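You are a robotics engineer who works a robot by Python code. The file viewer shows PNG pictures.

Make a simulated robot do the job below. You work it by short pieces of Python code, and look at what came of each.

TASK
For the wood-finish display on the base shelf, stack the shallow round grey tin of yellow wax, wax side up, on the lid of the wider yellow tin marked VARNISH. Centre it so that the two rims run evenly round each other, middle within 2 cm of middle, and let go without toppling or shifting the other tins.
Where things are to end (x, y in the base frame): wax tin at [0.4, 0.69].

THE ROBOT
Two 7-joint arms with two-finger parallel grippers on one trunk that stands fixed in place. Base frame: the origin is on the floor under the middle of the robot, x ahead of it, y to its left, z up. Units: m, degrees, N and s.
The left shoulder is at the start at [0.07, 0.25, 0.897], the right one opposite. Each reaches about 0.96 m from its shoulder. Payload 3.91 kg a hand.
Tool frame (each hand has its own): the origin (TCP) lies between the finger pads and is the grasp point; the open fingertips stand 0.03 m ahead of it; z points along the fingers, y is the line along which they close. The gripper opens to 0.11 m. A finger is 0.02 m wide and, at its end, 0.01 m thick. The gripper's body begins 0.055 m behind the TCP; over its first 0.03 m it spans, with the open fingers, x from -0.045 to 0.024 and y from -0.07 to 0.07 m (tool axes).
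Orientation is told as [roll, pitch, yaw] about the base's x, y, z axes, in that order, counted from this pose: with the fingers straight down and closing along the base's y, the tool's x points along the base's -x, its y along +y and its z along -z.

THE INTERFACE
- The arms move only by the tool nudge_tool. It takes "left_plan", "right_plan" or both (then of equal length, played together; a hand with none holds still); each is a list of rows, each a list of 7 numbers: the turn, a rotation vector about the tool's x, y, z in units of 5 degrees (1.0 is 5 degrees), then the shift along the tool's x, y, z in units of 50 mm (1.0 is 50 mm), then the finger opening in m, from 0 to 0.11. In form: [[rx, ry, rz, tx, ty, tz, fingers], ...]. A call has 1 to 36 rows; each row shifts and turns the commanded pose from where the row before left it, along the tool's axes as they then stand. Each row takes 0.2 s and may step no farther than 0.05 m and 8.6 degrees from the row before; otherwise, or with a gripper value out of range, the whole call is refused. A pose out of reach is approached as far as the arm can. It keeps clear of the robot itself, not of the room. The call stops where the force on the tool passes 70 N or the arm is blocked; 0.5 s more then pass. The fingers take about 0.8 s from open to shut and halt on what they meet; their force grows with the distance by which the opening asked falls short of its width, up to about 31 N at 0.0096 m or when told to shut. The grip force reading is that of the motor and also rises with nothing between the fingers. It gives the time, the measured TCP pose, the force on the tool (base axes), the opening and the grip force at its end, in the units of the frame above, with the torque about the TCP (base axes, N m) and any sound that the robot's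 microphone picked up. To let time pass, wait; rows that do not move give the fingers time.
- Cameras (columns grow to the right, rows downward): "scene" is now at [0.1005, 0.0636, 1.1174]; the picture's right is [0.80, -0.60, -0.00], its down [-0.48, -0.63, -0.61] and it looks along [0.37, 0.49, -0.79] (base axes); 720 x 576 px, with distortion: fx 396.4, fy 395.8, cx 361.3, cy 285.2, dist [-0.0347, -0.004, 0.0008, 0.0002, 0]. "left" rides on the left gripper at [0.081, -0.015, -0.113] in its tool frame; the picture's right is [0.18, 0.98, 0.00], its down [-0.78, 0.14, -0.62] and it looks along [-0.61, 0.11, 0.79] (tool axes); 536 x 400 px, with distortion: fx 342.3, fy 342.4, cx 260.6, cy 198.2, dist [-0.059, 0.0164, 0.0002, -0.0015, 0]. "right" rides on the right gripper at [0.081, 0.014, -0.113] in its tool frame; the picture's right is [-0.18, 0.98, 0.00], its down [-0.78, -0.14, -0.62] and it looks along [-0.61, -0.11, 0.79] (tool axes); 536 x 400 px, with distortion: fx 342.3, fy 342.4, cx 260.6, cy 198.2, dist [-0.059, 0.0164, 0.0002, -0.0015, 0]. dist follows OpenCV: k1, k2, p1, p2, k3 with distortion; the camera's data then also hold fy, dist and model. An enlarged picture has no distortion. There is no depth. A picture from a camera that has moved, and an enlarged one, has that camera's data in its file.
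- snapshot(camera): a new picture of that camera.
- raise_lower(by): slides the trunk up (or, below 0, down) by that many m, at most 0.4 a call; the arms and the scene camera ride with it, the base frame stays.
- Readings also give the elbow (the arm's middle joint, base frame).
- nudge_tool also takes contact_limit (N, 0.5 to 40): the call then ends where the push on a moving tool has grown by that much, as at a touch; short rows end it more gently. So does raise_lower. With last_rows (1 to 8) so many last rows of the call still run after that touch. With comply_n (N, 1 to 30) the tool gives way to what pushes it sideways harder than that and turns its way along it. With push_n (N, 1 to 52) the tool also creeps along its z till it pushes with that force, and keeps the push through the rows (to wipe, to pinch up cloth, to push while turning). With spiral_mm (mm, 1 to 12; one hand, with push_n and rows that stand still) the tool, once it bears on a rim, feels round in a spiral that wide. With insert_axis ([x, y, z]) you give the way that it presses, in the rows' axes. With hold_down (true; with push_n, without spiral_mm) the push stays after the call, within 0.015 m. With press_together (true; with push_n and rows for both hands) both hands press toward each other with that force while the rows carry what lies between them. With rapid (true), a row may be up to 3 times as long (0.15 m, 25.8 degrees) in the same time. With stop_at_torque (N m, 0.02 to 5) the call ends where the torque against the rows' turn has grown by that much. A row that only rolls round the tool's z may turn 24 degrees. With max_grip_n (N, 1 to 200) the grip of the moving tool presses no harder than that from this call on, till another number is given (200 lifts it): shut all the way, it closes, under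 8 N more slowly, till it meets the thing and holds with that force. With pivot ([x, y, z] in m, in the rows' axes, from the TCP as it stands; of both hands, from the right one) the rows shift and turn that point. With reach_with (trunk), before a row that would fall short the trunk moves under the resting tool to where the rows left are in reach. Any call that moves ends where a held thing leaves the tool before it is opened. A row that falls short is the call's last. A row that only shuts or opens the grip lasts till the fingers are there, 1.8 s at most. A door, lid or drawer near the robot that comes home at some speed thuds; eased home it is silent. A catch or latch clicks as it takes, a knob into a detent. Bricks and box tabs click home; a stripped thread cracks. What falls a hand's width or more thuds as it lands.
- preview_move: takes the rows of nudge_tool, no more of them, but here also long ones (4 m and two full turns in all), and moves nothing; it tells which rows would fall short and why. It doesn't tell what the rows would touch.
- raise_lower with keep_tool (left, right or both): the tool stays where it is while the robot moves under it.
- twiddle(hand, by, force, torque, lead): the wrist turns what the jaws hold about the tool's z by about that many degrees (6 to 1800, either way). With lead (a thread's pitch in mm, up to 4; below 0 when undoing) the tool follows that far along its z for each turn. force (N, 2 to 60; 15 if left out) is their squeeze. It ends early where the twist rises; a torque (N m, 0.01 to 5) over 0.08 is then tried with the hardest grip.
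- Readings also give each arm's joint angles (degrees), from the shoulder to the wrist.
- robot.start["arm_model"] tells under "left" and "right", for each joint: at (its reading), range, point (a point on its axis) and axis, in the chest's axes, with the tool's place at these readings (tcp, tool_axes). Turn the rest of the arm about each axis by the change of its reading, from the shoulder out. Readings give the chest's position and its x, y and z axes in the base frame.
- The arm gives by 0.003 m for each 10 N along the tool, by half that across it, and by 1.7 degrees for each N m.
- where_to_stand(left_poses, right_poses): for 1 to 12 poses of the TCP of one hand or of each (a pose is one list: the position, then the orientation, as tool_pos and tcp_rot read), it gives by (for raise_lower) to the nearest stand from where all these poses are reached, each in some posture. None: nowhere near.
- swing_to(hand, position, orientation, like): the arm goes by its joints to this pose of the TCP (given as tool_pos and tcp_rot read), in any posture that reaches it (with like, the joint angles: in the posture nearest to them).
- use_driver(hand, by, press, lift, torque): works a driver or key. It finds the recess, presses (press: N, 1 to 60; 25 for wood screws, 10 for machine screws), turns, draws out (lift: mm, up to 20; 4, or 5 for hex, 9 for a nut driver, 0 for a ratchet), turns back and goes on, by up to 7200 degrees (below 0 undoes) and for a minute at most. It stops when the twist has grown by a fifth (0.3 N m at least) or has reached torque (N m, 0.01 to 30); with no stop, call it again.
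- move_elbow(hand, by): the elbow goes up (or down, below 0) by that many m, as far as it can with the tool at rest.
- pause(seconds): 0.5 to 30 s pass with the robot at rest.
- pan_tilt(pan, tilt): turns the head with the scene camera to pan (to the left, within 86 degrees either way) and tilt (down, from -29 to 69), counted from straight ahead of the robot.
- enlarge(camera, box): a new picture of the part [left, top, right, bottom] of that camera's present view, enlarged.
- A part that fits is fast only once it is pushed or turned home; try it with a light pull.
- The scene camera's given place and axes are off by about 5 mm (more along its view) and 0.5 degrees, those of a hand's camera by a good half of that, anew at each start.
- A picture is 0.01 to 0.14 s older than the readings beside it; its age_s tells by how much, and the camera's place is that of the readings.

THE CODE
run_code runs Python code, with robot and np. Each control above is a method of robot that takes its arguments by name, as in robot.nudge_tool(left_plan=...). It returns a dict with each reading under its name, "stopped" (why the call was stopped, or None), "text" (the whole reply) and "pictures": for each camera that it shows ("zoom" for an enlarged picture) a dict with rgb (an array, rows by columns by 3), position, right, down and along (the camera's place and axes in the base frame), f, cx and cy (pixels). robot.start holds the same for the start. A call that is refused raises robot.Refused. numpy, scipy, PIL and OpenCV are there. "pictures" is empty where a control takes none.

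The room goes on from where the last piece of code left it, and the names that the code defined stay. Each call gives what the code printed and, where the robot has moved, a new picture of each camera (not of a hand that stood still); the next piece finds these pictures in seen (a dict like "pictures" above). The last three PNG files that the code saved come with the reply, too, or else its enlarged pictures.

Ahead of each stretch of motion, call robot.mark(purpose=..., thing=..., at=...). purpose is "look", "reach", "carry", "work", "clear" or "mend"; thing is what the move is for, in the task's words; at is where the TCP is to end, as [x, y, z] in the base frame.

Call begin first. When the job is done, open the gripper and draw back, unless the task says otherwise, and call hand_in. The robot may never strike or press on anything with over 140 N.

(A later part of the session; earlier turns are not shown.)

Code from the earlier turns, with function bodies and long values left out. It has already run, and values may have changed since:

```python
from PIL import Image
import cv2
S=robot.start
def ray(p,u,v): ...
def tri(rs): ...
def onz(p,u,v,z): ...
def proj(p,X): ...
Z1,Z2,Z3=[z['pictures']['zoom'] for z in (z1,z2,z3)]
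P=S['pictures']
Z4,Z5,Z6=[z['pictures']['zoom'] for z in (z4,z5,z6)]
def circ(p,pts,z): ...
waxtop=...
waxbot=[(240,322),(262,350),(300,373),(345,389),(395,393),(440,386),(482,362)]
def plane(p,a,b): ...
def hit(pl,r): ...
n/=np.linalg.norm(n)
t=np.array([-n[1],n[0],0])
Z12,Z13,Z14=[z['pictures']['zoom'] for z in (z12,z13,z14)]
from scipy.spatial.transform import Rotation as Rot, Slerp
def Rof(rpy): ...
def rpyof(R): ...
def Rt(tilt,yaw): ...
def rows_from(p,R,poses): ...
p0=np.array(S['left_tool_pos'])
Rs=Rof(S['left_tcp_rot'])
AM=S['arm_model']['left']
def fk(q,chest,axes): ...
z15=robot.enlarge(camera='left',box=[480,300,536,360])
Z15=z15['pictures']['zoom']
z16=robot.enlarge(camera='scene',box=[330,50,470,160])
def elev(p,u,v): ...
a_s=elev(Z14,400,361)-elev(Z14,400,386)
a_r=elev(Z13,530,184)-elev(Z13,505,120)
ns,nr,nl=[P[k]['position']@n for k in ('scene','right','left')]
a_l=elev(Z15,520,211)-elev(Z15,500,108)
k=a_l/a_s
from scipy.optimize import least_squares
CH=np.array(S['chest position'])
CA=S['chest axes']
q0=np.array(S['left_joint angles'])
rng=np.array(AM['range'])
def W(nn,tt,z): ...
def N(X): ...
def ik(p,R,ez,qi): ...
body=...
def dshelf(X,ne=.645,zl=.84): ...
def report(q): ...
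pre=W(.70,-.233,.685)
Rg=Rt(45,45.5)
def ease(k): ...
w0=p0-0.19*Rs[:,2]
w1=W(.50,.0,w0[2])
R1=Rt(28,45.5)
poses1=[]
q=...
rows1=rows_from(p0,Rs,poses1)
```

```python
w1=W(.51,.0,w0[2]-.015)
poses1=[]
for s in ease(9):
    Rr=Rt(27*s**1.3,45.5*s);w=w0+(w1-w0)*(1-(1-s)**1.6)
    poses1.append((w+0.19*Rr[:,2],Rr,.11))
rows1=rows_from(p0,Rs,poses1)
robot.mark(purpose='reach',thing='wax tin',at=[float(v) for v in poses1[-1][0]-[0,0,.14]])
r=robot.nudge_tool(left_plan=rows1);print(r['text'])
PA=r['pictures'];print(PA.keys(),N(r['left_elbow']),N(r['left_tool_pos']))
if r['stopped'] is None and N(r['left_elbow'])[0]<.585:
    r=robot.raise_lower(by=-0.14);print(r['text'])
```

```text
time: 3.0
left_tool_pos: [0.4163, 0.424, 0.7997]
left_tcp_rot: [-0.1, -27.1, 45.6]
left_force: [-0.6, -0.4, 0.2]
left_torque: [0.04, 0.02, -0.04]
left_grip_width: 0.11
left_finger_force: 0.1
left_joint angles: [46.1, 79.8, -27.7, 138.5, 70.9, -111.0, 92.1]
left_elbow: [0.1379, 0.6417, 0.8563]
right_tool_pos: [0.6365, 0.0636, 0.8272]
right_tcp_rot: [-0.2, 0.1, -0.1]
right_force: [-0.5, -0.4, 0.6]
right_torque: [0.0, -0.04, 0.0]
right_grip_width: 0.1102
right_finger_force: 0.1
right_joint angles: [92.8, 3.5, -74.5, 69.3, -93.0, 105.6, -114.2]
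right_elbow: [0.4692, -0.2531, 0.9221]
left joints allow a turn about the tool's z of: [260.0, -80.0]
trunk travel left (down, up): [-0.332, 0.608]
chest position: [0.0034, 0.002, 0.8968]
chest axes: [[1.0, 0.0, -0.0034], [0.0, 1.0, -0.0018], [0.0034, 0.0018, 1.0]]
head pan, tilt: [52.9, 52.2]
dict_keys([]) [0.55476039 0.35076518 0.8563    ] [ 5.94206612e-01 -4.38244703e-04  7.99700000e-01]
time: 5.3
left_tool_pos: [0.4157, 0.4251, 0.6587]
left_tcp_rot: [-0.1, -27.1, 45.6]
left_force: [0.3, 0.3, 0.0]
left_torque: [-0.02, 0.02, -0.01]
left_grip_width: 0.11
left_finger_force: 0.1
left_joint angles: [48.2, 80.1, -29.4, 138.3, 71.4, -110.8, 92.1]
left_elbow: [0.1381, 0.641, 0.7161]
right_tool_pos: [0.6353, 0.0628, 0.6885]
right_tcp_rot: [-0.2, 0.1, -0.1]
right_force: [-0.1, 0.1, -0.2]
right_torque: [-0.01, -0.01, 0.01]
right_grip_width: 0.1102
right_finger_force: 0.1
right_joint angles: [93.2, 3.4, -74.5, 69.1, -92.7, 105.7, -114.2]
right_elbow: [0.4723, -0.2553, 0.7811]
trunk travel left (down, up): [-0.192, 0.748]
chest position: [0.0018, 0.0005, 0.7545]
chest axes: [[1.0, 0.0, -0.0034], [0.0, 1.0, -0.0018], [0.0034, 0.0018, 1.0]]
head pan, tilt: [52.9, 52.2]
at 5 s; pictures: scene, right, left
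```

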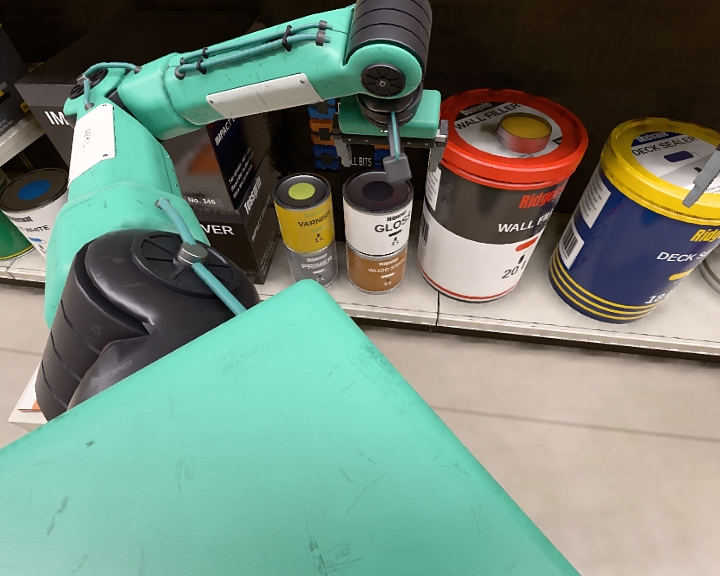

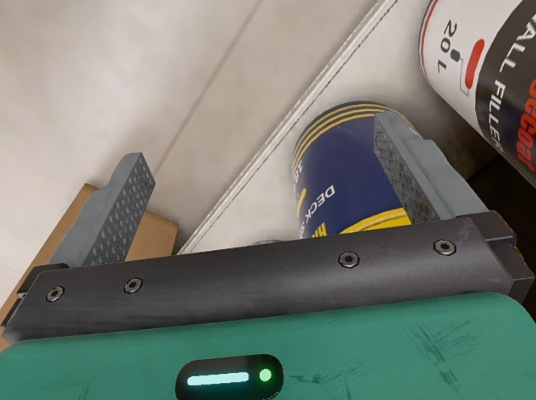

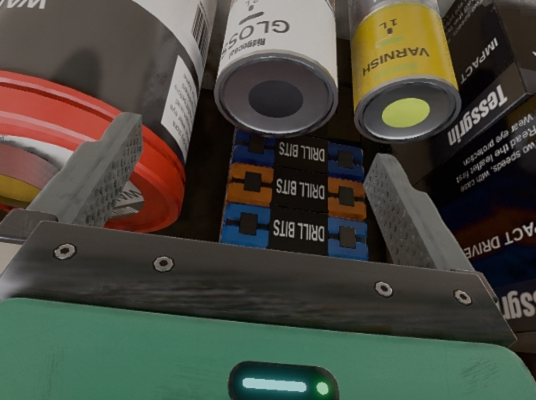

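```python
PB=dict(seen);rB=r
ZB1=robot.enlarge(camera='scene',box=[460,85,590,189])['pictures']['zoom']
ZB2=robot.enlarge(camera='scene',box=[265,160,415,280])['pictures']['zoom']
ZB3=robot.enlarge(camera='left',box=[340,55,480,160])['pictures']['zoom']
```

```text
at 5 s; pictures: 026_zoom.png, 027_zoom.png, 028_zoom.png
```

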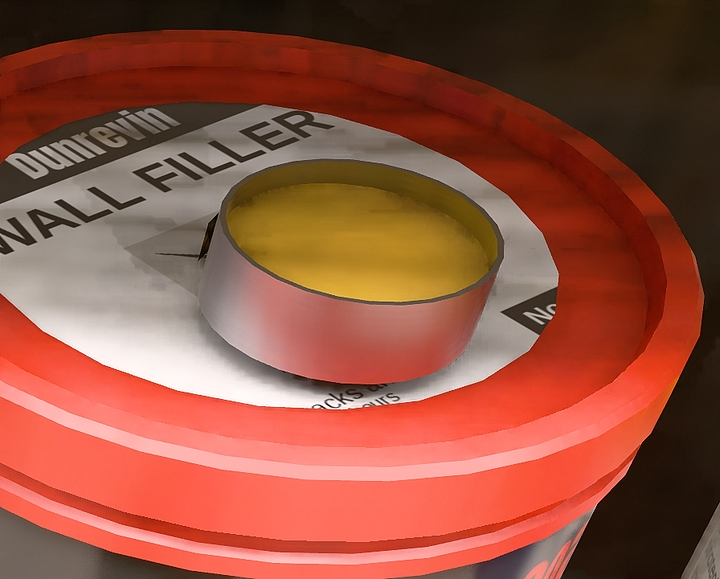

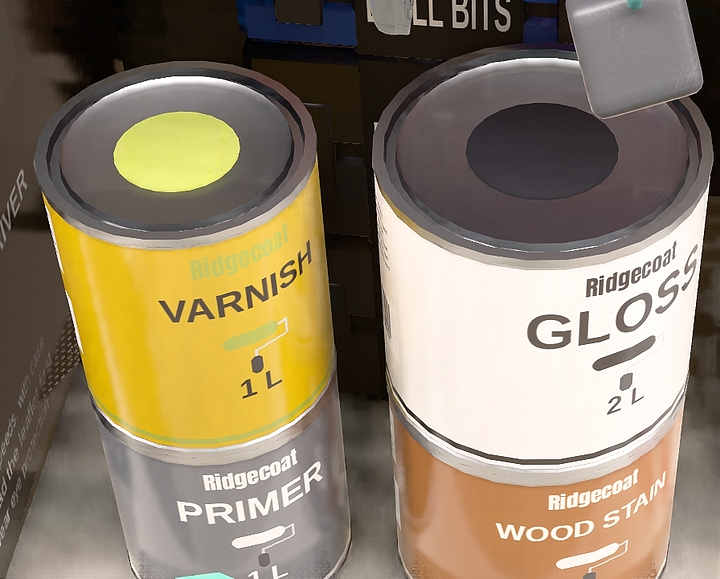

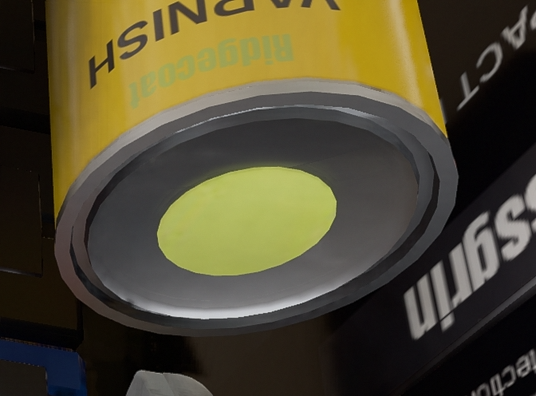

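```python
def green(p):
    im=p['rgb'].astype(int);m=((im[...,1]>im[...,2]+45)&(im[...,1]>=im[...,0]-4)&(im[...,2]>25)).astype(np.uint8)
    m=cv2.morphologyEx(m,cv2.MORPH_OPEN,np.ones((5,5),np.uint8))
    c=max(cv2.findContours(m,cv2.RETR_EXTERNAL,cv2.CHAIN_APPROX_NONE)[0],key=cv2.contourArea)
    return c[::6,0].astype(float)
def cray(p,pts,z):
    c,r_,e=circ(p,pts,z);d=np.r_[c,z]-p['position'];L=np.linalg.norm(d);return (np.array(p['position']),d/L),r_/L
G=[cray(p,green(p),.41) for p in (Z2,ZB2,Z3,ZB3)]
for idx in ([0,1],[2,3],[0,1,2,3]):
    X,e=tri([G[i][0] for i in idx]);print(idx,X.round(4),e,[round(g[1]*np.linalg.norm(X-g[0][0]),4) for g in G])
waxtopB=[(219,215),(231,187),(270,165),(330,158),(390,166),(450,189),(492,221),(504,250),(494,276),(460,296),(400,305),(330,298),(270,276),(232,246)]
waxbotB=[(200,308),(222,338),(265,363),(320,380),(380,384),(425,376),(460,355)]
a=cray(Z1,waxtop,.6);b=cray(ZB1,waxtopB,.6);X,e=tri([a[0],b[0]]);print('top',X,e,a[1]*np.linalg.norm(X-a[0][0]),N(X))
a=cray(Z1,waxbot,.6);b=cray(ZB1,waxbotB,.6);X,e=tri([a[0],b[0]]);print('bot',X,e,a[1]*np.linalg.norm(X-a[0][0]))
print('No',tri([ray(Z1,523,308),ray(ZB1,500,312)]))
```

```text
[0, 1] [0.3993 0.6662 0.4407] [0.0007, 0.0007] [np.float64(0.0272), np.float64(0.0273), np.float64(0.0267), np.float64(0.0265)]
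[2, 3] [0.4033 0.6835 0.4405] [0.0002, 0.0002] [np.float64(0.0275), np.float64(0.0278), np.float64(0.0272), np.float64(0.0274)]
[0, 1, 2, 3] [0.4049 0.683  0.4321] [0.007, 0.0045, 0.0047, 0.007] [np.float64(0.0277), np.float64(0.0279), np.float64(0.0276), np.float64(0.0277)]
top [0.71964969 0.40133548 0.60136848] [0.0012, 0.0012] 0.04467980767833822 [ 0.79038894 -0.2329188   0.60136848]
bot [0.72037662 0.40176071 0.57321261] [0.0011, 0.0011] 0.0459610361487543
No (array([0.77051296, 0.36903698, 0.5681786 ]), [0.0012, 0.0012])
at 5 s; pictures: none, as the robot has not moved
```

```python
CH=np.array(rB['chest position']);CA=rB['chest axes'];qB=np.array(rB['left_joint angles'])
a,B,pts=fk(qB,CH,CA)
ax=np.cross(pts[5]-pts[4],B[:,2]);ax/=np.linalg.norm(ax)
X,e=tri([(pts[5],ax),ray(PB['scene'],383,80)]);print('j6 half length',np.linalg.norm(X-pts[5]),e)
pB=np.array(rB['left_tool_pos']);RB=Rof(rB['left_tcp_rot'])
def bez(cp,s):
    cp=[np.array(c,float) for c in cp]
    while len(cp)>1: cp=[(1-s)*a+s*b for a,b in zip(cp[:-1],cp[1:])]
    return cp[0]
pre=W(.705,-.228,.648)
poses2=[];q=qB.copy()
for s in ease(11):
    p=bez([pB,W(.615,-.19,.655),pre],s);Rr=Rt(27.1+(45-27.1)*s,45.5)
    poses2.append((p,Rr,.11));q,c=ik(p,Rr,.716,q);print(report(q),q.round(0))
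q,c=ik(W(.778,-.228,.606),Rt(45,45.5),.716,q);print(report(q),q.round(0))
q,c=ik(W(.765,.19,.475),Rt(45,45.5),.66,q);print(report(q),q.round(0))
rows2=rows_from(pB,RB,poses2)
print(robot.preview_move(left_plan=rows2)['text'])
```

```text
j6 half length 0.03945508875631017 [0.0019, 0.0019]
tcp [ 0.597 -0.021  0.658] elb [0.569 0.328 0.716] wr [ 0.508 -0.02   0.826] d_elb 0.146 d_fore 0.127 d_body 0.087 [  60.   77.  -43.  136.   69. -111.   93.]
tcp [ 0.601 -0.048  0.658] elb [0.585 0.299 0.716] wr [ 0.508 -0.048  0.823] d_elb 0.138 d_fore 0.122 d_body 0.087 [  68.   73.  -52.  134.   66. -112.   95.]
tcp [ 0.607 -0.078  0.657] elb [0.598 0.266 0.716] wr [ 0.509 -0.078  0.819] d_elb 0.132 d_fore 0.116 d_body 0.086 [  73.   68.  -58.  131.   63. -113.   97.]
tcp [ 0.616 -0.109  0.656] elb [0.609 0.235 0.716] wr [ 0.512 -0.109  0.815] d_elb 0.129 d_fore 0.112 d_body 0.085 [  76.   64.  -63.  128.   60. -113.   97.]
tcp [ 0.626 -0.138  0.655] elb [0.616 0.206 0.716] wr [ 0.517 -0.138  0.81 ] d_elb 0.127 d_fore 0.110 d_body 0.083 [  78.   60.  -66.  124.   56. -113.   97.]
tcp [ 0.639 -0.164  0.654] elb [0.62  0.182 0.716] wr [ 0.524 -0.164  0.805] d_elb 0.126 d_fore 0.108 d_body 0.080 [  79.   56.  -68.  120.   53. -112.   96.]
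tcp [ 0.653 -0.186  0.652] elb [0.622 0.164 0.716] wr [ 0.533 -0.186  0.8  ] d_elb 0.126 d_fore 0.106 d_body 0.079 [  80.   54.  -70.  117.   50. -111.   95.]
tcp [ 0.668 -0.203  0.651] elb [0.623 0.15  0.716] wr [ 0.543 -0.203  0.795] d_elb 0.126 d_fore 0.104 d_body 0.078 [  80.   52.  -71.  113.   47. -110.   94.]
tcp [ 0.682 -0.215  0.65 ] elb [0.624 0.141 0.716] wr [ 0.553 -0.215  0.79 ] d_elb 0.126 d_fore 0.101 d_body 0.079 [  80.   50.  -72.  110.   44. -108.   93.]
tcp [ 0.695 -0.223  0.649] elb [0.624 0.136 0.716] wr [ 0.563 -0.223  0.785] d_elb 0.126 d_fore 0.098 d_body 0.081 [  81.   50.  -73.  108.   42. -107.   91.]
tcp [ 0.705 -0.228  0.648] elb [0.624 0.133 0.716] wr [ 0.571 -0.228  0.782] d_elb 0.126 d_fore 0.094 d_body 0.082 [  81.   49.  -74.  106.   41. -106.   91.]
tcp [ 0.778 -0.228  0.606] elb [0.624 0.141 0.716] wr [ 0.644 -0.228  0.74 ] d_elb 0.126 d_fore 0.100 d_body 0.124 [ 81.  50. -79.  96.  40. -93.  87.]
tcp [0.765 0.19  0.475] elb [0.398 0.474 0.66 ] wr [0.631 0.19  0.609] d_elb 0.306 d_fore 0.228 d_body 0.255 [ 121.  115. -134.  117.   30.  -60.   67.]
every row is in reach
at 5 s; pictures: scene
```

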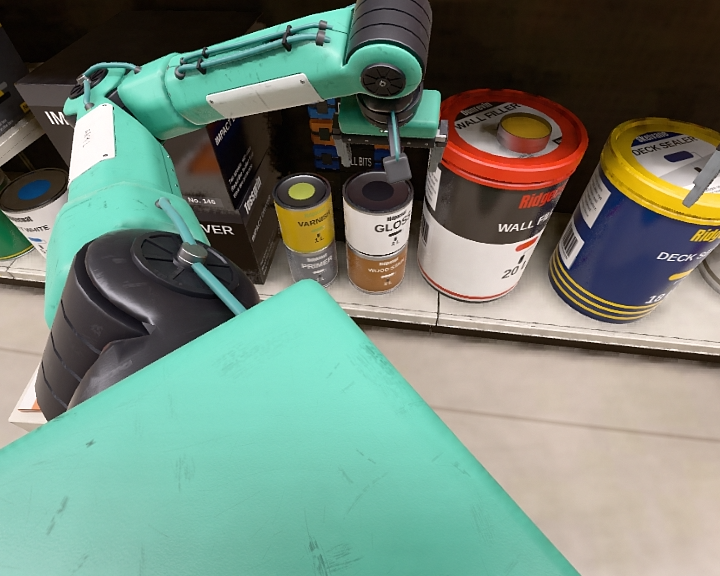

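```python
def step_min(q,p,R):
    for _ in range(12):
        a,B,_p=fk(q,CH,CA);e=np.r_[p-a,Rot.from_matrix(R@B.T).as_rotvec()]
        J=np.zeros((6,7))
        for i in range(7):
            d=np.zeros(7);d[i]=.01;a2,B2,_p=fk(q+d,CH,CA)
            J[:,i]=np.r_[a2-a,Rot.from_matrix(B2@B.T).as_rotvec()]/.01
        q=q+0.5*np.linalg.pinv(J)@e
    return q
q=q0.copy()
for p,Rr,g in poses1: q=step_min(q,p-[0,0,.142],Rr)
print('stage1',q.round(0),report(q))
q=qB.copy()
for p,Rr,g in poses2: q=step_min(q,p,Rr);print(q.round(0),report(q))
```

```text
stage1 [  37.   76.  -18.  137.   68. -115.   89.] tcp [ 0.596 -0.     0.655] elb [0.556 0.339 0.683] wr [ 0.51  -0.     0.825] d_elb 0.180 d_fore 0.133 d_body 0.088
[  50.   74.  -32.  136.   67. -115.   92.] tcp [ 0.597 -0.021  0.658] elb [0.57  0.319 0.692] wr [ 0.508 -0.02   0.826] d_elb 0.166 d_fore 0.131 d_body 0.087
[  53.   68.  -35.  134.   62. -119.   92.] tcp [ 0.601 -0.048  0.658] elb [0.585 0.281 0.671] wr [ 0.508 -0.048  0.823] d_elb 0.179 d_fore 0.130 d_body 0.087
[  56.   62.  -38.  131.   57. -121.   91.] tcp [ 0.607 -0.078  0.657] elb [0.596 0.244 0.657] wr [ 0.509 -0.078  0.819] d_elb 0.189 d_fore 0.130 d_body 0.086
[  59.   57.  -42.  128.   52. -122.   90.] tcp [ 0.616 -0.109  0.656] elb [0.603 0.21  0.65 ] wr [ 0.512 -0.109  0.815] d_elb 0.195 d_fore 0.129 d_body 0.085
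[  61.   53.  -45.  124.   47. -122.   89.] tcp [ 0.626 -0.138  0.655] elb [0.607 0.182 0.646] wr [ 0.517 -0.138  0.81 ] d_elb 0.198 d_fore 0.127 d_body 0.083
[  63.   50.  -48.  120.   43. -121.   87.] tcp [ 0.639 -0.164  0.654] elb [0.609 0.159 0.645] wr [ 0.524 -0.164  0.805] d_elb 0.198 d_fore 0.123 d_body 0.080
[  64.   48.  -50.  117.   39. -119.   86.] tcp [ 0.653 -0.186  0.652] elb [0.611 0.142 0.646] wr [ 0.533 -0.186  0.8  ] d_elb 0.197 d_fore 0.118 d_body 0.079
[  66.   46.  -52.  113.   36. -117.   84.] tcp [ 0.668 -0.203  0.651] elb [0.612 0.13  0.648] wr [ 0.543 -0.203  0.795] d_elb 0.195 d_fore 0.112 d_body 0.078
[  66.   46.  -54.  110.   34. -115.   83.] tcp [ 0.682 -0.215  0.65 ] elb [0.612 0.123 0.649] wr [ 0.553 -0.215  0.79 ] d_elb 0.194 d_fore 0.105 d_body 0.079
[  67.   45.  -55.  108.   32. -113.   82.] tcp [ 0.695 -0.223  0.649] elb [0.612 0.118 0.65 ] wr [ 0.563 -0.223  0.785] d_elb 0.192 d_fore 0.099 d_body 0.081
[  67.   45.  -56.  106.   30. -112.   81.] tcp [ 0.705 -0.228  0.648] elb [0.612 0.116 0.651] wr [ 0.571 -0.228  0.782] d_elb 0.191 d_fore 0.094 d_body 0.082
at 5 s; pictures: none, as the robot has not moved
```

```python
poses2=[(bez([pB,W(.635,-.19,.65),pre],s),Rt(27.1+(45-27.1)*(1-(1-s)**1.5),45.5),.11) for s in ease(11)]
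robot.mark(purpose='reach',thing='wax tin',at=[float(v) for v in pre])
r=robot.nudge_tool(left_plan=rows_from(pB,RB,poses2));print(r['text']);rC=r
print(N(r['left_elbow']),N(r['left_tool_pos']))
```

```text
time: 7.9
left_tool_pos: [0.6553, 0.3434, 0.6481]
left_tcp_rot: [-0.2, -44.8, 45.6]
left_force: [0.6, 0.0, 1.0]
left_torque: [-0.03, 0.01, -0.01]
left_grip_width: 0.11
left_finger_force: 0.1
left_joint angles: [81.9, 49.5, -75.0, 107.3, 41.7, -105.6, 91.8]
left_elbow: [0.34, 0.5412, 0.723]
right_tool_pos: [0.6379, 0.0632, 0.6888]
right_tcp_rot: [-0.2, 0.1, -0.1]
right_force: [-0.6, 0.1, -0.2]
right_torque: [-0.01, 0.0, -0.02]
right_grip_width: 0.1102
right_finger_force: 0.0
right_joint angles: [93.0, 3.4, -74.6, 69.3, -92.8, 105.6, -114.1]
right_elbow: [0.4683, -0.2536, 0.7849]
left joints allow a turn about the tool's z of: [280.0, -90.0]
trunk travel left (down, up): [-0.192, 0.748]
chest position: [0.0026, 0.0013, 0.7562]
chest axes: [[1.0, 0.0, -0.0044], [0.0, 1.0, -0.0014], [0.0044, 0.0014, 1.0]]
head pan, tilt: [52.9, 52.2]
[0.6244805  0.13609388 0.723     ] [ 0.70396941 -0.22752741  0.6481    ]
at 8 s; pictures: scene, left
```

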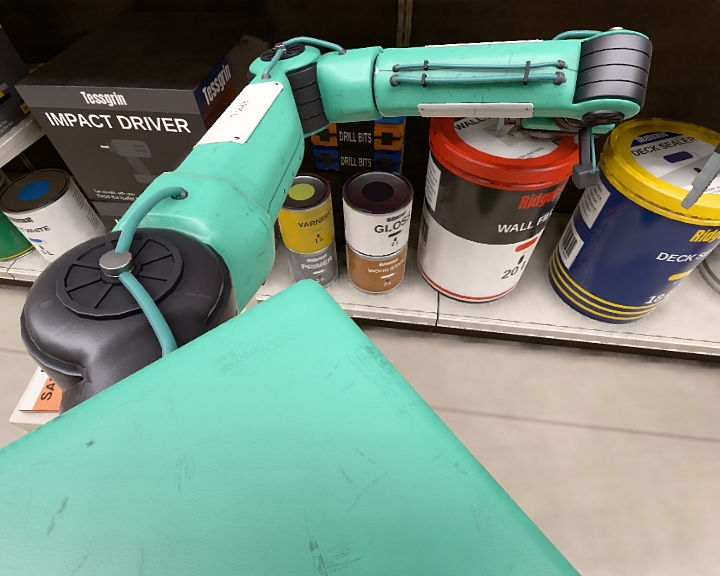

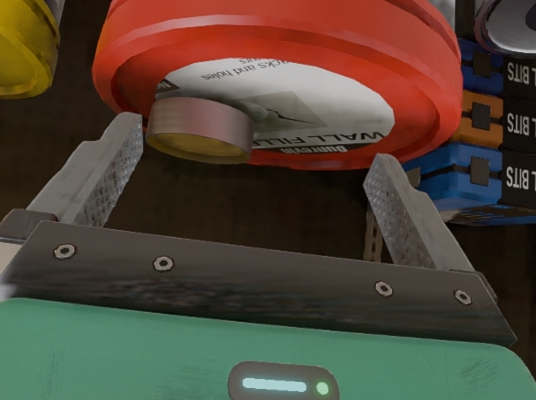

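```python
PC=dict(seen)
ZC=robot.enlarge(camera='left',box=[135,80,270,180])['pictures']['zoom']
ZC2=robot.enlarge(camera='left',box=[240,80,410,180])['pictures']['zoom']
Image.fromarray(PB['left']['rgb'][110:250,0:190]).resize((950,700),Image.BICUBIC).save('b.png')
Image.fromarray(ZC['rgb']).save('c.png');Image.fromarray(ZC2['rgb']).save('d.png')
```

```text
at 8 s; pictures: b.png, c.png, d.png
```

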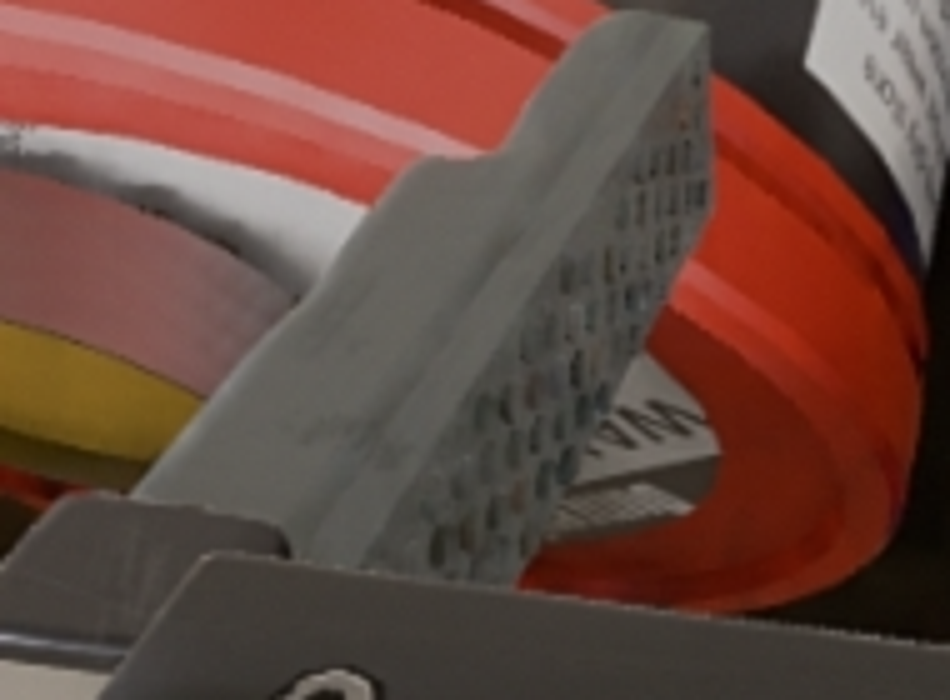

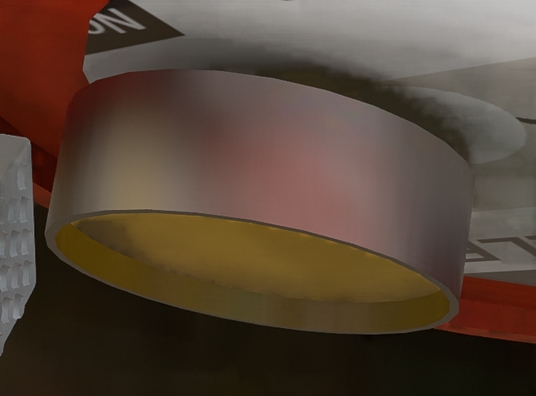

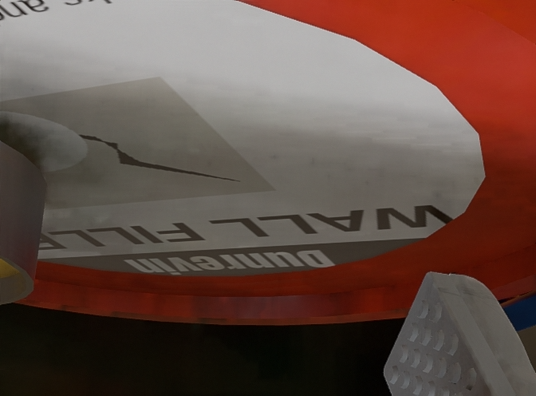

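```python
def bb(u,v): return ((u+.5)/5-.5,110+(v+.5)/5-.5)
print(tri([ray(PB['left'],*bb(697,511)),ray(ZC2,335,265)]))
print(tri([ray(PB['left'],*bb(720,455)),ray(ZC2,426,238)]))
print(tri([ray(ZB1,500,312),ray(ZC,185,35)]),tri([ray(Z5,531,220),ray(ZC,185,35)]))
topC=[(46,234),(60,220),(100,211),(160,209),(230,217),(300,231),(370,250),(425,274),(452,293),(459,309),(445,324),(400,333),(340,333),(270,326),(200,312),(140,295),(90,275),(58,255)]
botC=[(72,97),(100,78),(150,70),(200,69),(260,75),(320,88),(380,108),(430,133),(465,160)]
topB=[bb(0,319),bb(70,335),bb(140,365),bb(200,397)]
for z in (.595,.6,.605,.61,.615):
    c,r_,e=circ(ZC,topC,z);print(z,N(np.r_[c,z]).round(4),r_,e,[round(np.linalg.norm(onz(PB['left'],*uv,z)[:2]-c),4) for uv in topB])
for z in (.565,.57,.575,.58,.585):
    c,r_,e=circ(ZC,botC,z);print(z,N(np.r_[c,z]).round(4),r_,e)
pC=np.array(rC['left_tool_pos']);RC=Rof(rC['left_tcp_rot'])
print(proj(PC['left'],pC+np.array([[x,y,.03] for y in(-.055,.055) for x in(-.01,.01)])@RC.T))
```

```text
(array([0.71731213, 0.56204332, 0.56253054]), [0.0, 0.0])
(array([0.67936054, 0.54082286, 0.56315988]), [0.0, 0.0])
(array([0.73576021, 0.35552699, 0.58642952]), [0.0022, 0.0022]) (array([0.77352155, 0.38136922, 0.56339005]), [0.0026, 0.0026])
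0.595 [ 0.8723 -0.2678  0.595 ] 0.0466 0.00036 [np.float64(0.1177), np.float64(0.1207), np.float64(0.1179), np.float64(0.1132)]
0.6 [ 0.8525 -0.2661  0.6   ] 0.0436 0.00034 [np.float64(0.1135), np.float64(0.1172), np.float64(0.1154), np.float64(0.1119)]
0.605 [ 0.8327 -0.2642  0.605 ] 0.0405 0.00032 [np.float64(0.11), np.float64(0.1144), np.float64(0.1136), np.float64(0.1111)]
0.61 [ 0.8129 -0.2625  0.61  ] 0.0375 0.00029 [np.float64(0.1074), np.float64(0.1125), np.float64(0.1126), np.float64(0.1112)]
0.615 [ 0.7931 -0.2607  0.615 ] 0.0345 0.00027 [np.float64(0.1059), np.float64(0.1114), np.float64(0.1125), np.float64(0.112)]
0.565 [ 0.8738 -0.2681  0.565 ] 0.0472 0.00018
0.57 [ 0.8596 -0.2668  0.57  ] 0.045 0.00017
0.575 [ 0.8452 -0.2656  0.575 ] 0.0428 0.00017
0.58 [ 0.8309 -0.2643  0.58  ] 0.0406 0.00016
0.585 [ 0.8165 -0.2629  0.585 ] 0.0384 0.00015
[[140.85476582 148.94933869]
 [139.62238996 110.08878709]
 [360.05848079 182.44076426]
 [374.58047355 148.83038126]]
at 8 s; pictures: none, as the robot has not moved
```

```python
ZC3=robot.enlarge(camera='scene',box=[420,90,620,200])['pictures']['zoom']
ZC4=robot.enlarge(camera='left',box=[80,20,290,180])['pictures']['zoom']
ZC5=robot.enlarge(camera='left',box=[270,20,480,180])['pictures']['zoom']
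s2=robot.snapshot(camera='left')['pictures']['left']
print(np.abs(s2['rgb'].astype(int)-PC['left']['rgb'])[90:170,140:260].mean())
```

```text
0.8114930555555555
at 8 s; pictures: 035_zoom.png, 036_zoom.png, 037_zoom.png
```

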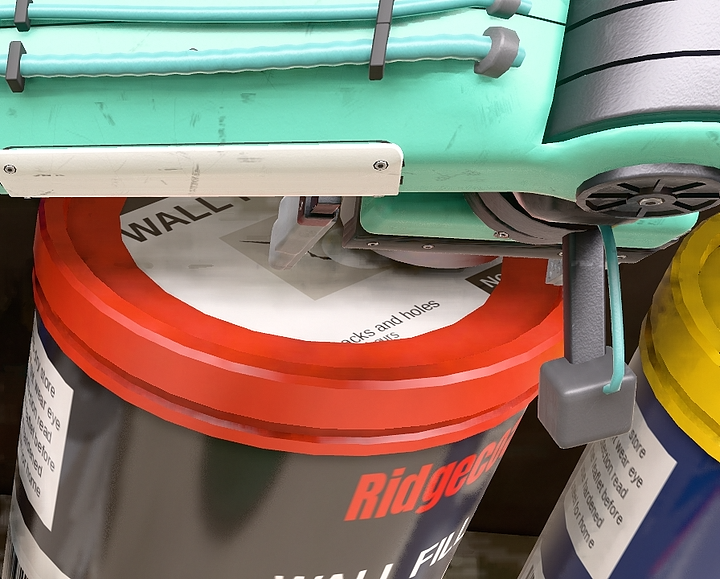

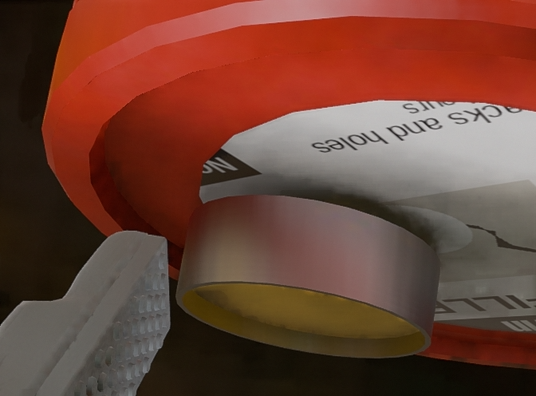

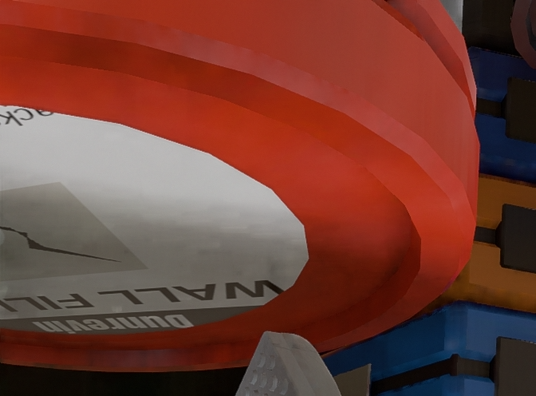

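```python
def circN(items,z):
    X=np.array([N(onz(p,u,v,z)) for p,pts in items for u,v in pts])[:,:2]
    A=np.c_[2*X,np.ones(len(X))];s=np.linalg.lstsq(A,(X**2).sum(1),rcond=None)[0]
    r=np.sqrt(s[2]+s[0]**2+s[1]**2)
    return s[:2].round(4),round(r,4),round(np.std(np.linalg.norm(X-s[:2],axis=1)),5)
lab=[(ZC4,[(203,166),(235,136),(295,112),(372,100),(460,99),(530,108)]),(ZC5,[(120,123),(210,153),(272,189),(304,228),(308,260),(293,286),(265,304),(200,325),(100,335),(20,331)])]
for z in (.56,.563,.567): print('label',z,circN(lab,z))
rimin=[(ZC4,[(90,155),(103,122),(140,92),(195,68),(272,52),(370,48),(480,53),(92,184)]),(ZC5,[(120,77),(240,112),(330,155),(385,192),(417,228),(419,262),(400,298)])]
for z in (.57,.575,.58,.585): print('rim in',z,circN(rimin,z))
rimout=[(ZC4,[(86,88),(130,58),(200,32),(285,18),(385,15),(500,21)]),(ZC5,[(140,45),(260,80),(360,125),(425,170),(455,215)])]
for z in (.57,.575,.58,.585): print('rim out',z,circN(rimout,z))
print('foot',[N(onz(ZC4,*uv,.563)).round(3) for uv in [(105,140),(108,178),(135,212),(180,243)]])
labS=[(Z1,[(21,205),(35,152),(90,103),(170,73),(260,67),(350,77),(440,108),(520,158),(570,222),(580,280),(555,338),(500,385),(420,409),(330,413),(230,397),(130,350),(50,285)])]
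for z in (.563,.57): print('scene label',z,circN(labS,z),'tin',circN([(Z1,waxbot)],z))
for z in (.563,.565): print(circN([(ZC,botC)],z))
for z in (.592,.594): print(circN([(ZC,topC)],z))
```

```text
label 0.56 (array([ 0.862 , -0.2061]), np.float64(0.104), np.float64(0.00042))
label 0.563 (array([ 0.8541, -0.207 ]), np.float64(0.1012), np.float64(0.0004))
label 0.567 (array([ 0.8436, -0.2082]), np.float64(0.0975), np.float64(0.00039))
rim in 0.57 (array([ 0.8569, -0.2076]), np.float64(0.1339), np.float64(0.00082))
rim in 0.575 (array([ 0.8427, -0.2092]), np.float64(0.1273), np.float64(0.00078))
rim in 0.58 (array([ 0.8286, -0.2108]), np.float64(0.1208), np.float64(0.00074))
rim in 0.585 (array([ 0.8144, -0.2124]), np.float64(0.1142), np.float64(0.0007))
rim out 0.57 (array([ 0.8543, -0.2071]), np.float64(0.1423), np.float64(0.0004))
rim out 0.575 (array([ 0.8402, -0.2087]), np.float64(0.1353), np.float64(0.00038))
rim out 0.58 (array([ 0.8262, -0.2104]), np.float64(0.1283), np.float64(0.00036))
rim out 0.585 (array([ 0.8121, -0.212 ]), np.float64(0.1214), np.float64(0.00034))
foot [array([ 0.814, -0.33 ,  0.563]), array([ 0.844, -0.338,  0.563]), array([ 0.872, -0.336,  0.563]), array([ 0.899, -0.325,  0.563])]
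scene label 0.563 (array([ 0.8451, -0.2183]), np.float64(0.1011), np.float64(0.00076)) tin (array([ 0.8036, -0.2381]), np.float64(0.0468), np.float64(0.00026))
scene label 0.57 (array([ 0.8359, -0.2159]), np.float64(0.0998), np.float64(0.00075)) tin (array([ 0.7949, -0.2355]), np.float64(0.0462), np.float64(0.00026))
(array([ 0.8796, -0.2686]), np.float64(0.0481), np.float64(0.00019))
(array([ 0.8738, -0.2681]), np.float64(0.0472), np.float64(0.00018))
(array([ 0.8842, -0.2688]), np.float64(0.0484), np.float64(0.00038))
(array([ 0.8763, -0.2681]), np.float64(0.0472), np.float64(0.00037))
at 8 s; pictures: none, as the robot has not moved
```

```python
Rg=Rt(45,45.5)
pre2=W(.825,-.269,.632)
poses3=[(bez([pC,W(.765,-.262,.646),pre2],s),Rg,.11) for s in ease(6)]
robot.mark(purpose='reach',thing='wax tin',at=[float(v) for v in pre2])
r=robot.nudge_tool(left_plan=rows_from(pC,RC,poses3));print(r['text']);rD=r
print(N(r['left_elbow']),N(r['left_tool_pos']))
ZD=robot.enlarge(camera='left',box=[130,80,390,220])['pictures']['zoom']
```

```text
time: 9.6
left_tool_pos: [0.7698, 0.4, 0.631]
left_tcp_rot: [0.6, -45.0, 45.1]
left_force: [-0.3, 0.3, 0.5]
left_torque: [0.02, 0.01, -0.03]
left_grip_width: 0.11
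left_finger_force: 0.0
left_joint angles: [82.6, 43.6, -76.4, 82.6, 38.6, -90.9, 79.7]
left_elbow: [0.37, 0.5132, 0.7233]
right_tool_pos: [0.6379, 0.0631, 0.6888]
right_tcp_rot: [-0.2, 0.1, -0.1]
right_force: [-0.8, -0.2, 0.3]
right_torque: [-0.02, -0.01, -0.03]
right_grip_width: 0.1102
right_finger_force: 0.0
right_joint angles: [93.0, 3.5, -74.6, 69.4, -92.8, 105.6, -114.0]
right_elbow: [0.4683, -0.2536, 0.7849]
left joints allow a turn about the tool's z of: [270.0, -160.0]
trunk travel left (down, up): [-0.192, 0.748]
chest position: [0.0028, 0.0012, 0.7564]
chest axes: [[1.0, 0.0, -0.0047], [0.0, 1.0, -0.0014], [0.0047, 0.0014, 1.0]]
head pan, tilt: [52.9, 52.2]
[0.6254886 0.0950697 0.7233   ] [ 0.82454411 -0.26966471  0.631     ]
at 10 s; pictures: scene, left, 040_zoom.png
```

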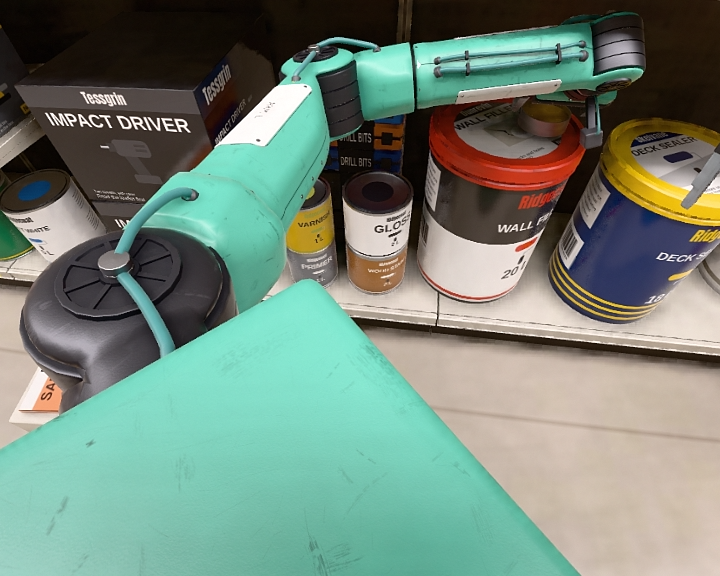

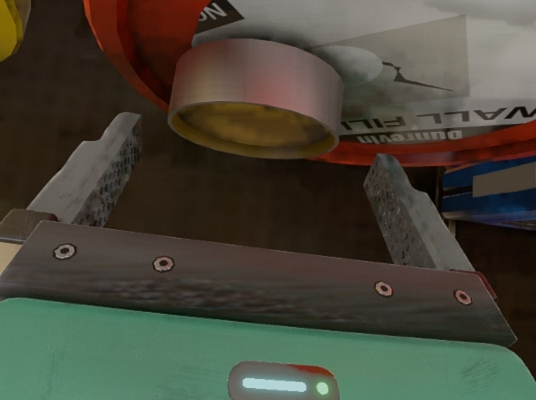

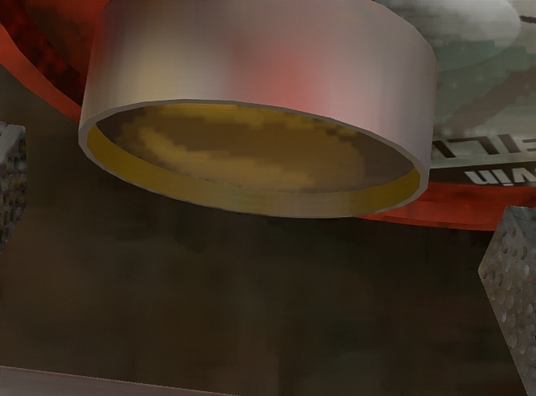

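```python
PD=dict(seen)
topD=[(79,138),(90,120),(125,106),(170,100),(220,100),(280,107),(335,120),(385,139),(418,160),(428,180),(415,198),(375,212),(320,217),(260,215),(200,205),(145,189),(105,170),(85,153)]
botD=[(180,58),(200,45),(230,39),(260,40),(290,46),(320,60),(338,74)]
for z in (.588,.59,.592,.594,.596): print(z,circN([(ZD,topD)],z),circN([(ZC,topC)],z))
for z in (.559,.561,.563,.565): print(z,circN([(PD['left'],botD)],z),circN([(ZC,botC)],z))
print(tri([ray(ZC,185,35),ray(PD['left'],244,19)]),tri([ray(ZC2,240,181),ray(PD['left'],450,90)]),tri([ray(ZC2,159,77),ray(PD['left'],465,14)]))
```

```text
0.588 (array([ 0.896 , -0.2706]), np.float64(0.0526), np.float64(0.00032)) (array([ 0.9   , -0.2703]), np.float64(0.0508), np.float64(0.0004))
0.59 (array([ 0.8896, -0.271 ]), np.float64(0.051), np.float64(0.00031)) (array([ 0.8921, -0.2696]), np.float64(0.0496), np.float64(0.00039))
0.592 (array([ 0.8832, -0.2715]), np.float64(0.0494), np.float64(0.0003)) (array([ 0.8842, -0.2688]), np.float64(0.0484), np.float64(0.00038))
0.594 (array([ 0.8768, -0.2719]), np.float64(0.0478), np.float64(0.00029)) (array([ 0.8763, -0.2681]), np.float64(0.0472), np.float64(0.00037))
0.596 (array([ 0.8704, -0.2723]), np.float64(0.0462), np.float64(0.00028)) (array([ 0.8683, -0.2674]), np.float64(0.046), np.float64(0.00036))
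0.559 (array([ 0.8874, -0.2712]), np.float64(0.0506), np.float64(0.00027)) (array([ 0.891 , -0.2697]), np.float64(0.0498), np.float64(0.00019))
0.561 (array([ 0.8832, -0.2715]), np.float64(0.0495), np.float64(0.00026)) (array([ 0.8853, -0.2692]), np.float64(0.0489), np.float64(0.00019))
0.563 (array([ 0.8789, -0.2718]), np.float64(0.0485), np.float64(0.00026)) (array([ 0.8796, -0.2686]), np.float64(0.0481), np.float64(0.00019))
0.565 (array([ 0.8747, -0.272 ]), np.float64(0.0474), np.float64(0.00025)) (array([ 0.8738, -0.2681]), np.float64(0.0472), np.float64(0.00018))
(array([0.7783573 , 0.38688951, 0.56125512]), [0.0008, 0.0008]) (array([0.71539726, 0.48900596, 0.55927162]), [0.0008, 0.0008]) (array([0.70037929, 0.4220229 , 0.56170101]), [0.0006, 0.0006])
at 10 s; pictures: none, as the robot has not moved
```

```python
pD=np.array(rD['left_tool_pos']);RD=Rof(rD['left_tcp_rot'])
grasp=W(.865,-.2725,.599)
robot.mark(purpose='reach',thing='wax tin',at=[float(v) for v in grasp])
poses4=[(bez([pD,W(.848,-.2725,.619),grasp],s),Rg,.11) for s in ease(4)]
r=robot.nudge_tool(left_plan=rows_from(pD,RD,poses4),contact_limit=6);print(r['text']);rE=r
print(N(r['left_elbow']),N(r['left_tool_pos']))
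```

```text
time: 12.1
left_tool_pos: [0.8007, 0.4265, 0.6001]
left_tcp_rot: [-0.1, -45.1, 45.5]
left_force: [0.5, 0.0, -0.3]
left_torque: [0.02, 0.02, 0.0]
left_grip_width: 0.11
left_finger_force: 0.1
left_joint angles: [81.4, 42.2, -78.0, 74.3, 38.1, -83.4, 77.7]
left_elbow: [0.3771, 0.504, 0.7142]
right_tool_pos: [0.6379, 0.0631, 0.6888]
right_tcp_rot: [-0.2, 0.1, -0.1]
right_force: [0.0, -0.4, -0.1]
right_torque: [0.01, 0.03, 0.01]
right_grip_width: 0.1102
right_finger_force: 0.1
right_joint angles: [93.0, 3.5, -74.6, 69.4, -92.8, 105.6, -114.0]
right_elbow: [0.4683, -0.2536, 0.7849]
left joints allow a turn about the tool's z of: [260.0, -160.0]
trunk travel left (down, up): [-0.192, 0.748]
chest position: [0.0029, 0.0013, 0.7562]
chest axes: [[1.0, 0.0, -0.0048], [0.0, 1.0, -0.0014], [0.0048, 0.0014, 1.0]]
head pan, tilt: [52.9, 52.2]
[0.62388964 0.08355912 0.7142    ] [ 0.86509924 -0.27317767  0.6001    ]
at 12 s; pictures: scene, left
```

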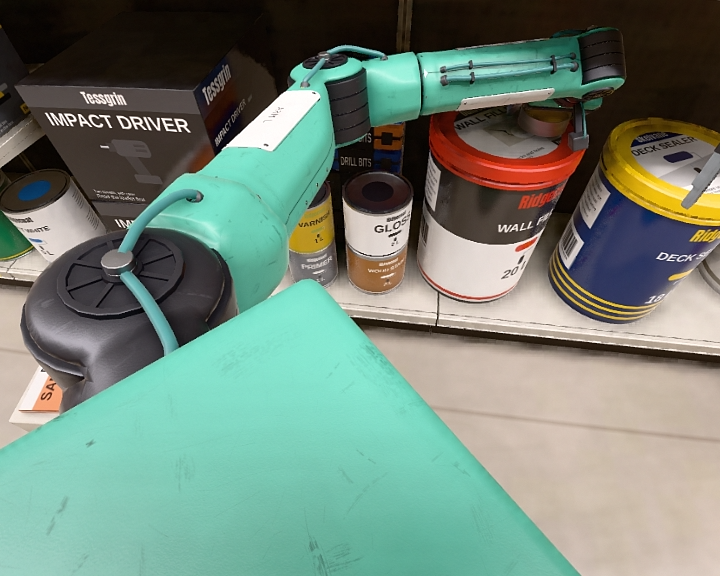

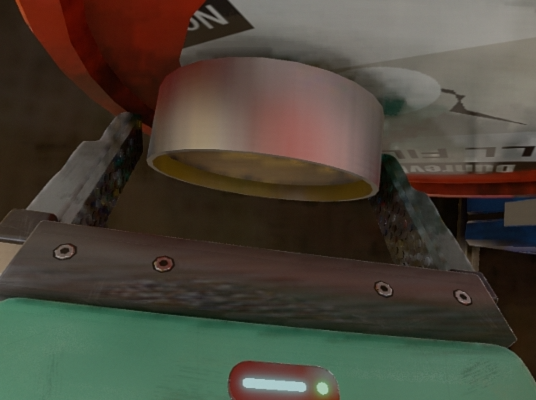

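```python
PE=dict(seen)
topE=[(147,160),(155,152),(180,149),(220,150),(260,154),(300,160),(340,169),(368,180),(378,190),(365,198),(330,201),(290,200),(250,195),(210,187),(175,178),(155,169)]
botE=[(163,78),(185,64),(220,57),(260,57),(300,63),(340,75),(370,92)]
for z in (.59,.592,.593,.594): print(z,circN([(PE['left'],topE)],z))
for z in (.559,.561,.563,.565): print(z,circN([(PE['left'],botE)],z))
```

```text
0.59 (array([ 0.9143, -0.2666]), np.float64(0.061), np.float64(0.00121))
0.592 (array([ 0.9031, -0.2678]), np.float64(0.0573), np.float64(0.00114))
0.593 (array([ 0.8975, -0.2684]), np.float64(0.0554), np.float64(0.0011))
0.594 (array([ 0.8919, -0.269 ]), np.float64(0.0536), np.float64(0.00106))
0.559 (array([ 0.8953, -0.2692]), np.float64(0.0557), np.float64(0.00011))
0.561 (array([ 0.8901, -0.2697]), np.float64(0.0539), np.float64(0.00011))
0.563 (array([ 0.8849, -0.2703]), np.float64(0.0522), np.float64(0.0001))
0.565 (array([ 0.8797, -0.2708]), np.float64(0.0505), np.float64(0.0001))
at 12 s; pictures: none, as the robot has not moved
```

```python
robot.mark(purpose='reach',thing='wax tin',at=[float(v) for v in grasp])
r=robot.nudge_tool(left_plan=[[0,0,0,0,0,0,0]],max_grip_n=22);print(r['text']);rF=r
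```

```text
time: 13.2
left_tool_pos: [0.8004, 0.429, 0.6014]
left_tcp_rot: [-0.1, -44.9, 45.6]
left_force: [0.4, 0.6, 3.3]
left_mean force: [0.05, -0.24, 0.55]
left_torque: [0.04, 0.05, -0.03]
left_grip_width: 0.0889
left_finger_force: 20.8
left_joint angles: [81.3, 42.1, -77.8, 74.0, 38.2, -83.4, 77.4]
left_elbow: [0.3771, 0.504, 0.7142]
right_tool_pos: [0.6379, 0.0632, 0.6888]
right_tcp_rot: [-0.2, 0.1, -0.1]
right_force: [0.9, 0.9, -0.1]
right_mean force: [-0.07, -0.32, 0.22]
right_torque: [-0.01, -0.01, -0.03]
right_grip_width: 0.1102
right_finger_force: 0.2
right_joint angles: [93.0, 3.5, -74.6, 69.4, -92.8, 105.6, -114.0]
right_elbow: [0.4683, -0.2536, 0.7849]
left joints allow a turn about the tool's z of: [260.0, -160.0]
trunk travel left (down, up): [-0.192, 0.748]
chest position: [0.0028, 0.0013, 0.7563]
chest axes: [[1.0, 0.0, -0.0047], [0.0, 1.0, -0.0014], [0.0047, 0.0014, 1.0]]
head pan, tilt: [52.9, 52.2]
at 13 s; pictures: scene, left
```

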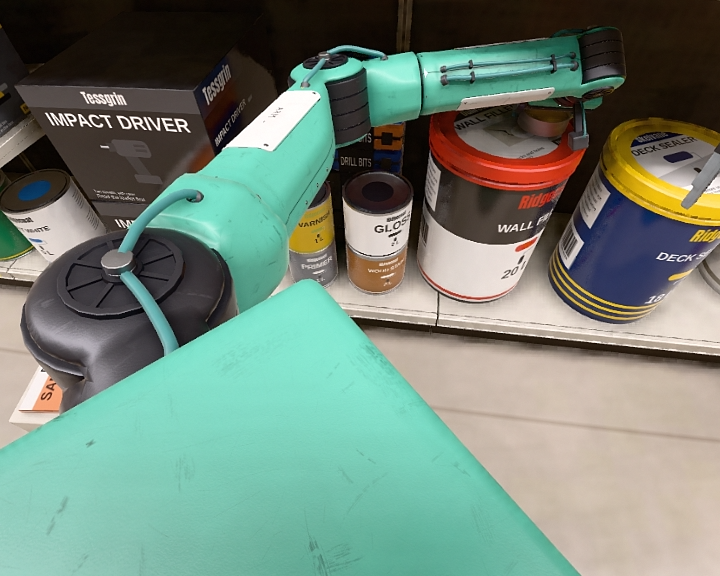

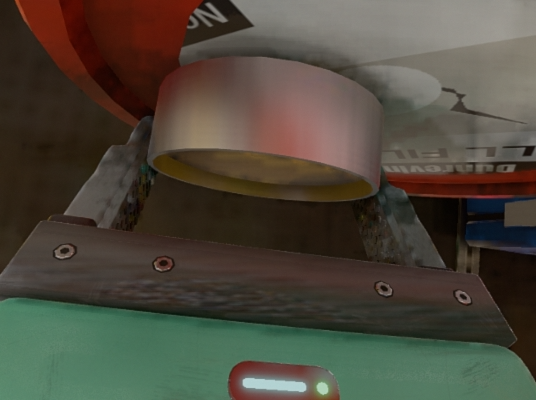

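```python
PF=dict(seen)
ZF=robot.enlarge(camera='left',box=[120,40,400,220])['pictures']['zoom']
def green_pts(p): return green(p)[::6]
# observations: (camera kind, view id, picture, pixels)
ptsobs={
 'No':[('s','s0',Z1,(523,308)),('s','s1',ZB1,(500,312)),('r','r0',Z5,(531,220)),('l','C',ZC,(185,35)),('l','D',PD['left'],(244,19)),('l','E',PE['left'],(254,28))],
 'crack':[('s','s0',Z1,(195,241)),('s','s1',ZB1,(153,254)),('l','C',ZC2,(240,181)),('l','D',PD['left'],(450,90)),('l','E',PE['left'],(530,124))],
 'sq':[('l','C',ZC2,(159,77)),('l','D',PD['left'],(465,14))],
 'D':[('l','B',PB['left'],bb(697,511)),('l','C',ZC2,(335,265)),('s','s0',Z1,(55,131))],
 'band':[('l','B',PB['left'],bb(720,455)),('l','C',ZC2,(426,238)),('s','s0',Z1,(22,194))],
}
cobs={
 'green':[('s','s0',Z2,green_pts(Z2)),('s','s1',ZB2,green_pts(ZB2)),('l','A',Z3,green_pts(Z3)),('l','B',ZB3,green_pts(ZB3))],
 'top':[('l','C',ZC,topC),('l','D',ZD,topD),('l','E',PE['left'],topE)],
 'bot':[('l','C',ZC,botC),('l','D',PD['left'],botD),('l','E',PE['left'],botE)],
 'top0':[('s','s0',Z1,waxtop),('s','s1',ZB1,waxtopB),('l','B',PB['left'],topB)],
 'bot0':[('s','s0',Z1,waxbot),('s','s1',ZB1,waxbotB)]}
def solve(ptsobs,cobs,views):
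    def prep(p,uv):
        M=np.c_[p['right'],p['down'],p['along']];return M,np.array(p['position']),np.array([np.linalg.solve(M,ray(p,*x)[1]) for x in np.atleast_2d(uv)])
    PO={k:[(c,v,*prep(p,uv)) for c,v,p,uv in o] for k,o in ptsobs.items()};CO={k:[(c,v,*prep(p,uv)) for c,v,p,uv in o] for k,o in cobs.items()}
    cams=['s','l','r'];sig={'s':(.005,.5),'l':(.003,.3),'r':(.003,.3)};nv=len(views);o0=18+6*nv
    th=np.linspace(0,2*np.pi,720)
    def pose(x,c,v,M,o):
        a=x[6*cams.index(c):][:6];b=x[18+6*views.index(v):][:6]
        return M@Rot.from_rotvec(a[3:]*sig[c][1]+b[3:]*.12,degrees=True).as_matrix(),o+M@(a[:3]*sig[c][0]+b[:3]*.0008)
    def f(x):
        g=x[o0:];zl,h,rr,cx,cy,c0x,c0y,vx,vy,vz,vr=g[:11];out=[x[:o0],[(rr-.0456)/.0005]]
        for i,(k,o) in enumerate(PO.items()):
            X=np.r_[g[11+2*i:13+2*i],zl]
            for c,v,M,oo,d in o:
                M2,o2=pose(x,c,v,M,oo);y=M2.T@(X-o2);out.append((y[:2]/y[2]-d[0,:2]/d[0,2])*350/1.0)
        C={'green':(vx,vy,vz,vr),'top':(cx,cy,zl+h,rr),'bot':(cx,cy,zl,rr),'top0':(c0x,c0y,zl+h,rr),'bot0':(c0x,c0y,zl,rr)}
        for k,o in CO.items():
            a,b,z,q=C[k];X=np.c_[a+q*np.cos(th),b+q*np.sin(th),z+0*th]
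            for c,v,M,oo,d in o:
                M2,o2=pose(x,c,v,M,oo);y=(X-o2)@M2;y=y[:,:2]/y[:,2:];u=d[:,:2]/d[:,2:]
                j=np.argmin(((u[:,None]-y[None,:-1])**2).sum(2),1);tg=y[j+1]-y[j];tg/=np.linalg.norm(tg,axis=1)[:,None];e=u-y[j]
                out.append((tg[:,0]*e[:,1]-tg[:,1]*e[:,0])*350/1.0)
        return np.concatenate(out)
    x0=np.r_[np.zeros(o0),.565,.03,.046,.805,.435,.72,.405,.403,.685,.44,.0275,.775,.385,.715,.488,.70,.42,.717,.56,.68,.54]
    s=least_squares(f,x0,x_scale='jac');cov=np.linalg.inv(s.jac.T@s.jac)
    print('cost',s.cost,len(s.fun));print('cams',s.x[:18].reshape(3,6).round(2));print('views',s.x[18:o0].reshape(-1,6).round(1))
    print(dict(zip('zl h r cx cy c0x c0y vx vy vz vr'.split(),zip(s.x[o0:o0+11].round(4).tolist(),np.sqrt(np.diag(cov))[o0:o0+11].round(4).tolist()))))
    return s.x
xs=solve(ptsobs,cobs,['s0','s1','r0','A','B','C','D','E'])
```

```text
cost 44.48690682076866 266
cams [[-0.36 -0.18  0.66  1.03 -0.49  1.14]
 [ 0.21 -0.27 -1.08 -0.43 -1.68  0.7 ]
 [ 0.25 -0.29 -0.29  0.25  0.34 -0.12]]
views [[-0.  -0.1 -0.   0.3 -0.  -0.2]
 [-0.   0.1  0.1 -0.  -0.1  0.5]
 [ 0.1 -0.1 -0.1  0.1  0.1 -0. ]
 [ 0.1  0.3  0.  -0.4  0.1  0.3]
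 [-0.6 -0.3 -0.6  0.2 -0.8 -0.2]
 [-1.4  0.3  0.2 -0.3 -1.2  0.1]
 [ 1.3  0.9 -1.2  0.   0.8 -0.1]
 [ 0.8 -1.3  1.4  0.3  0.3  0.1]]
{'zl': (0.5669, 0.0025), 'h': (0.0296, 0.0002), 'r': (0.0464, 0.0003), 'cx': (0.8016, 0.002), 'cy': (0.4288, 0.0023), 'c0x': (0.7304, 0.0022), 'c0y': (0.4124, 0.0024), 'vx': (0.4057, 0.0018), 'vy': (0.683, 0.0046), 'vz': (0.4394, 0.005), 'vr': (0.0275, 0.0004)}
at 13 s; pictures: 046_zoom.png
```

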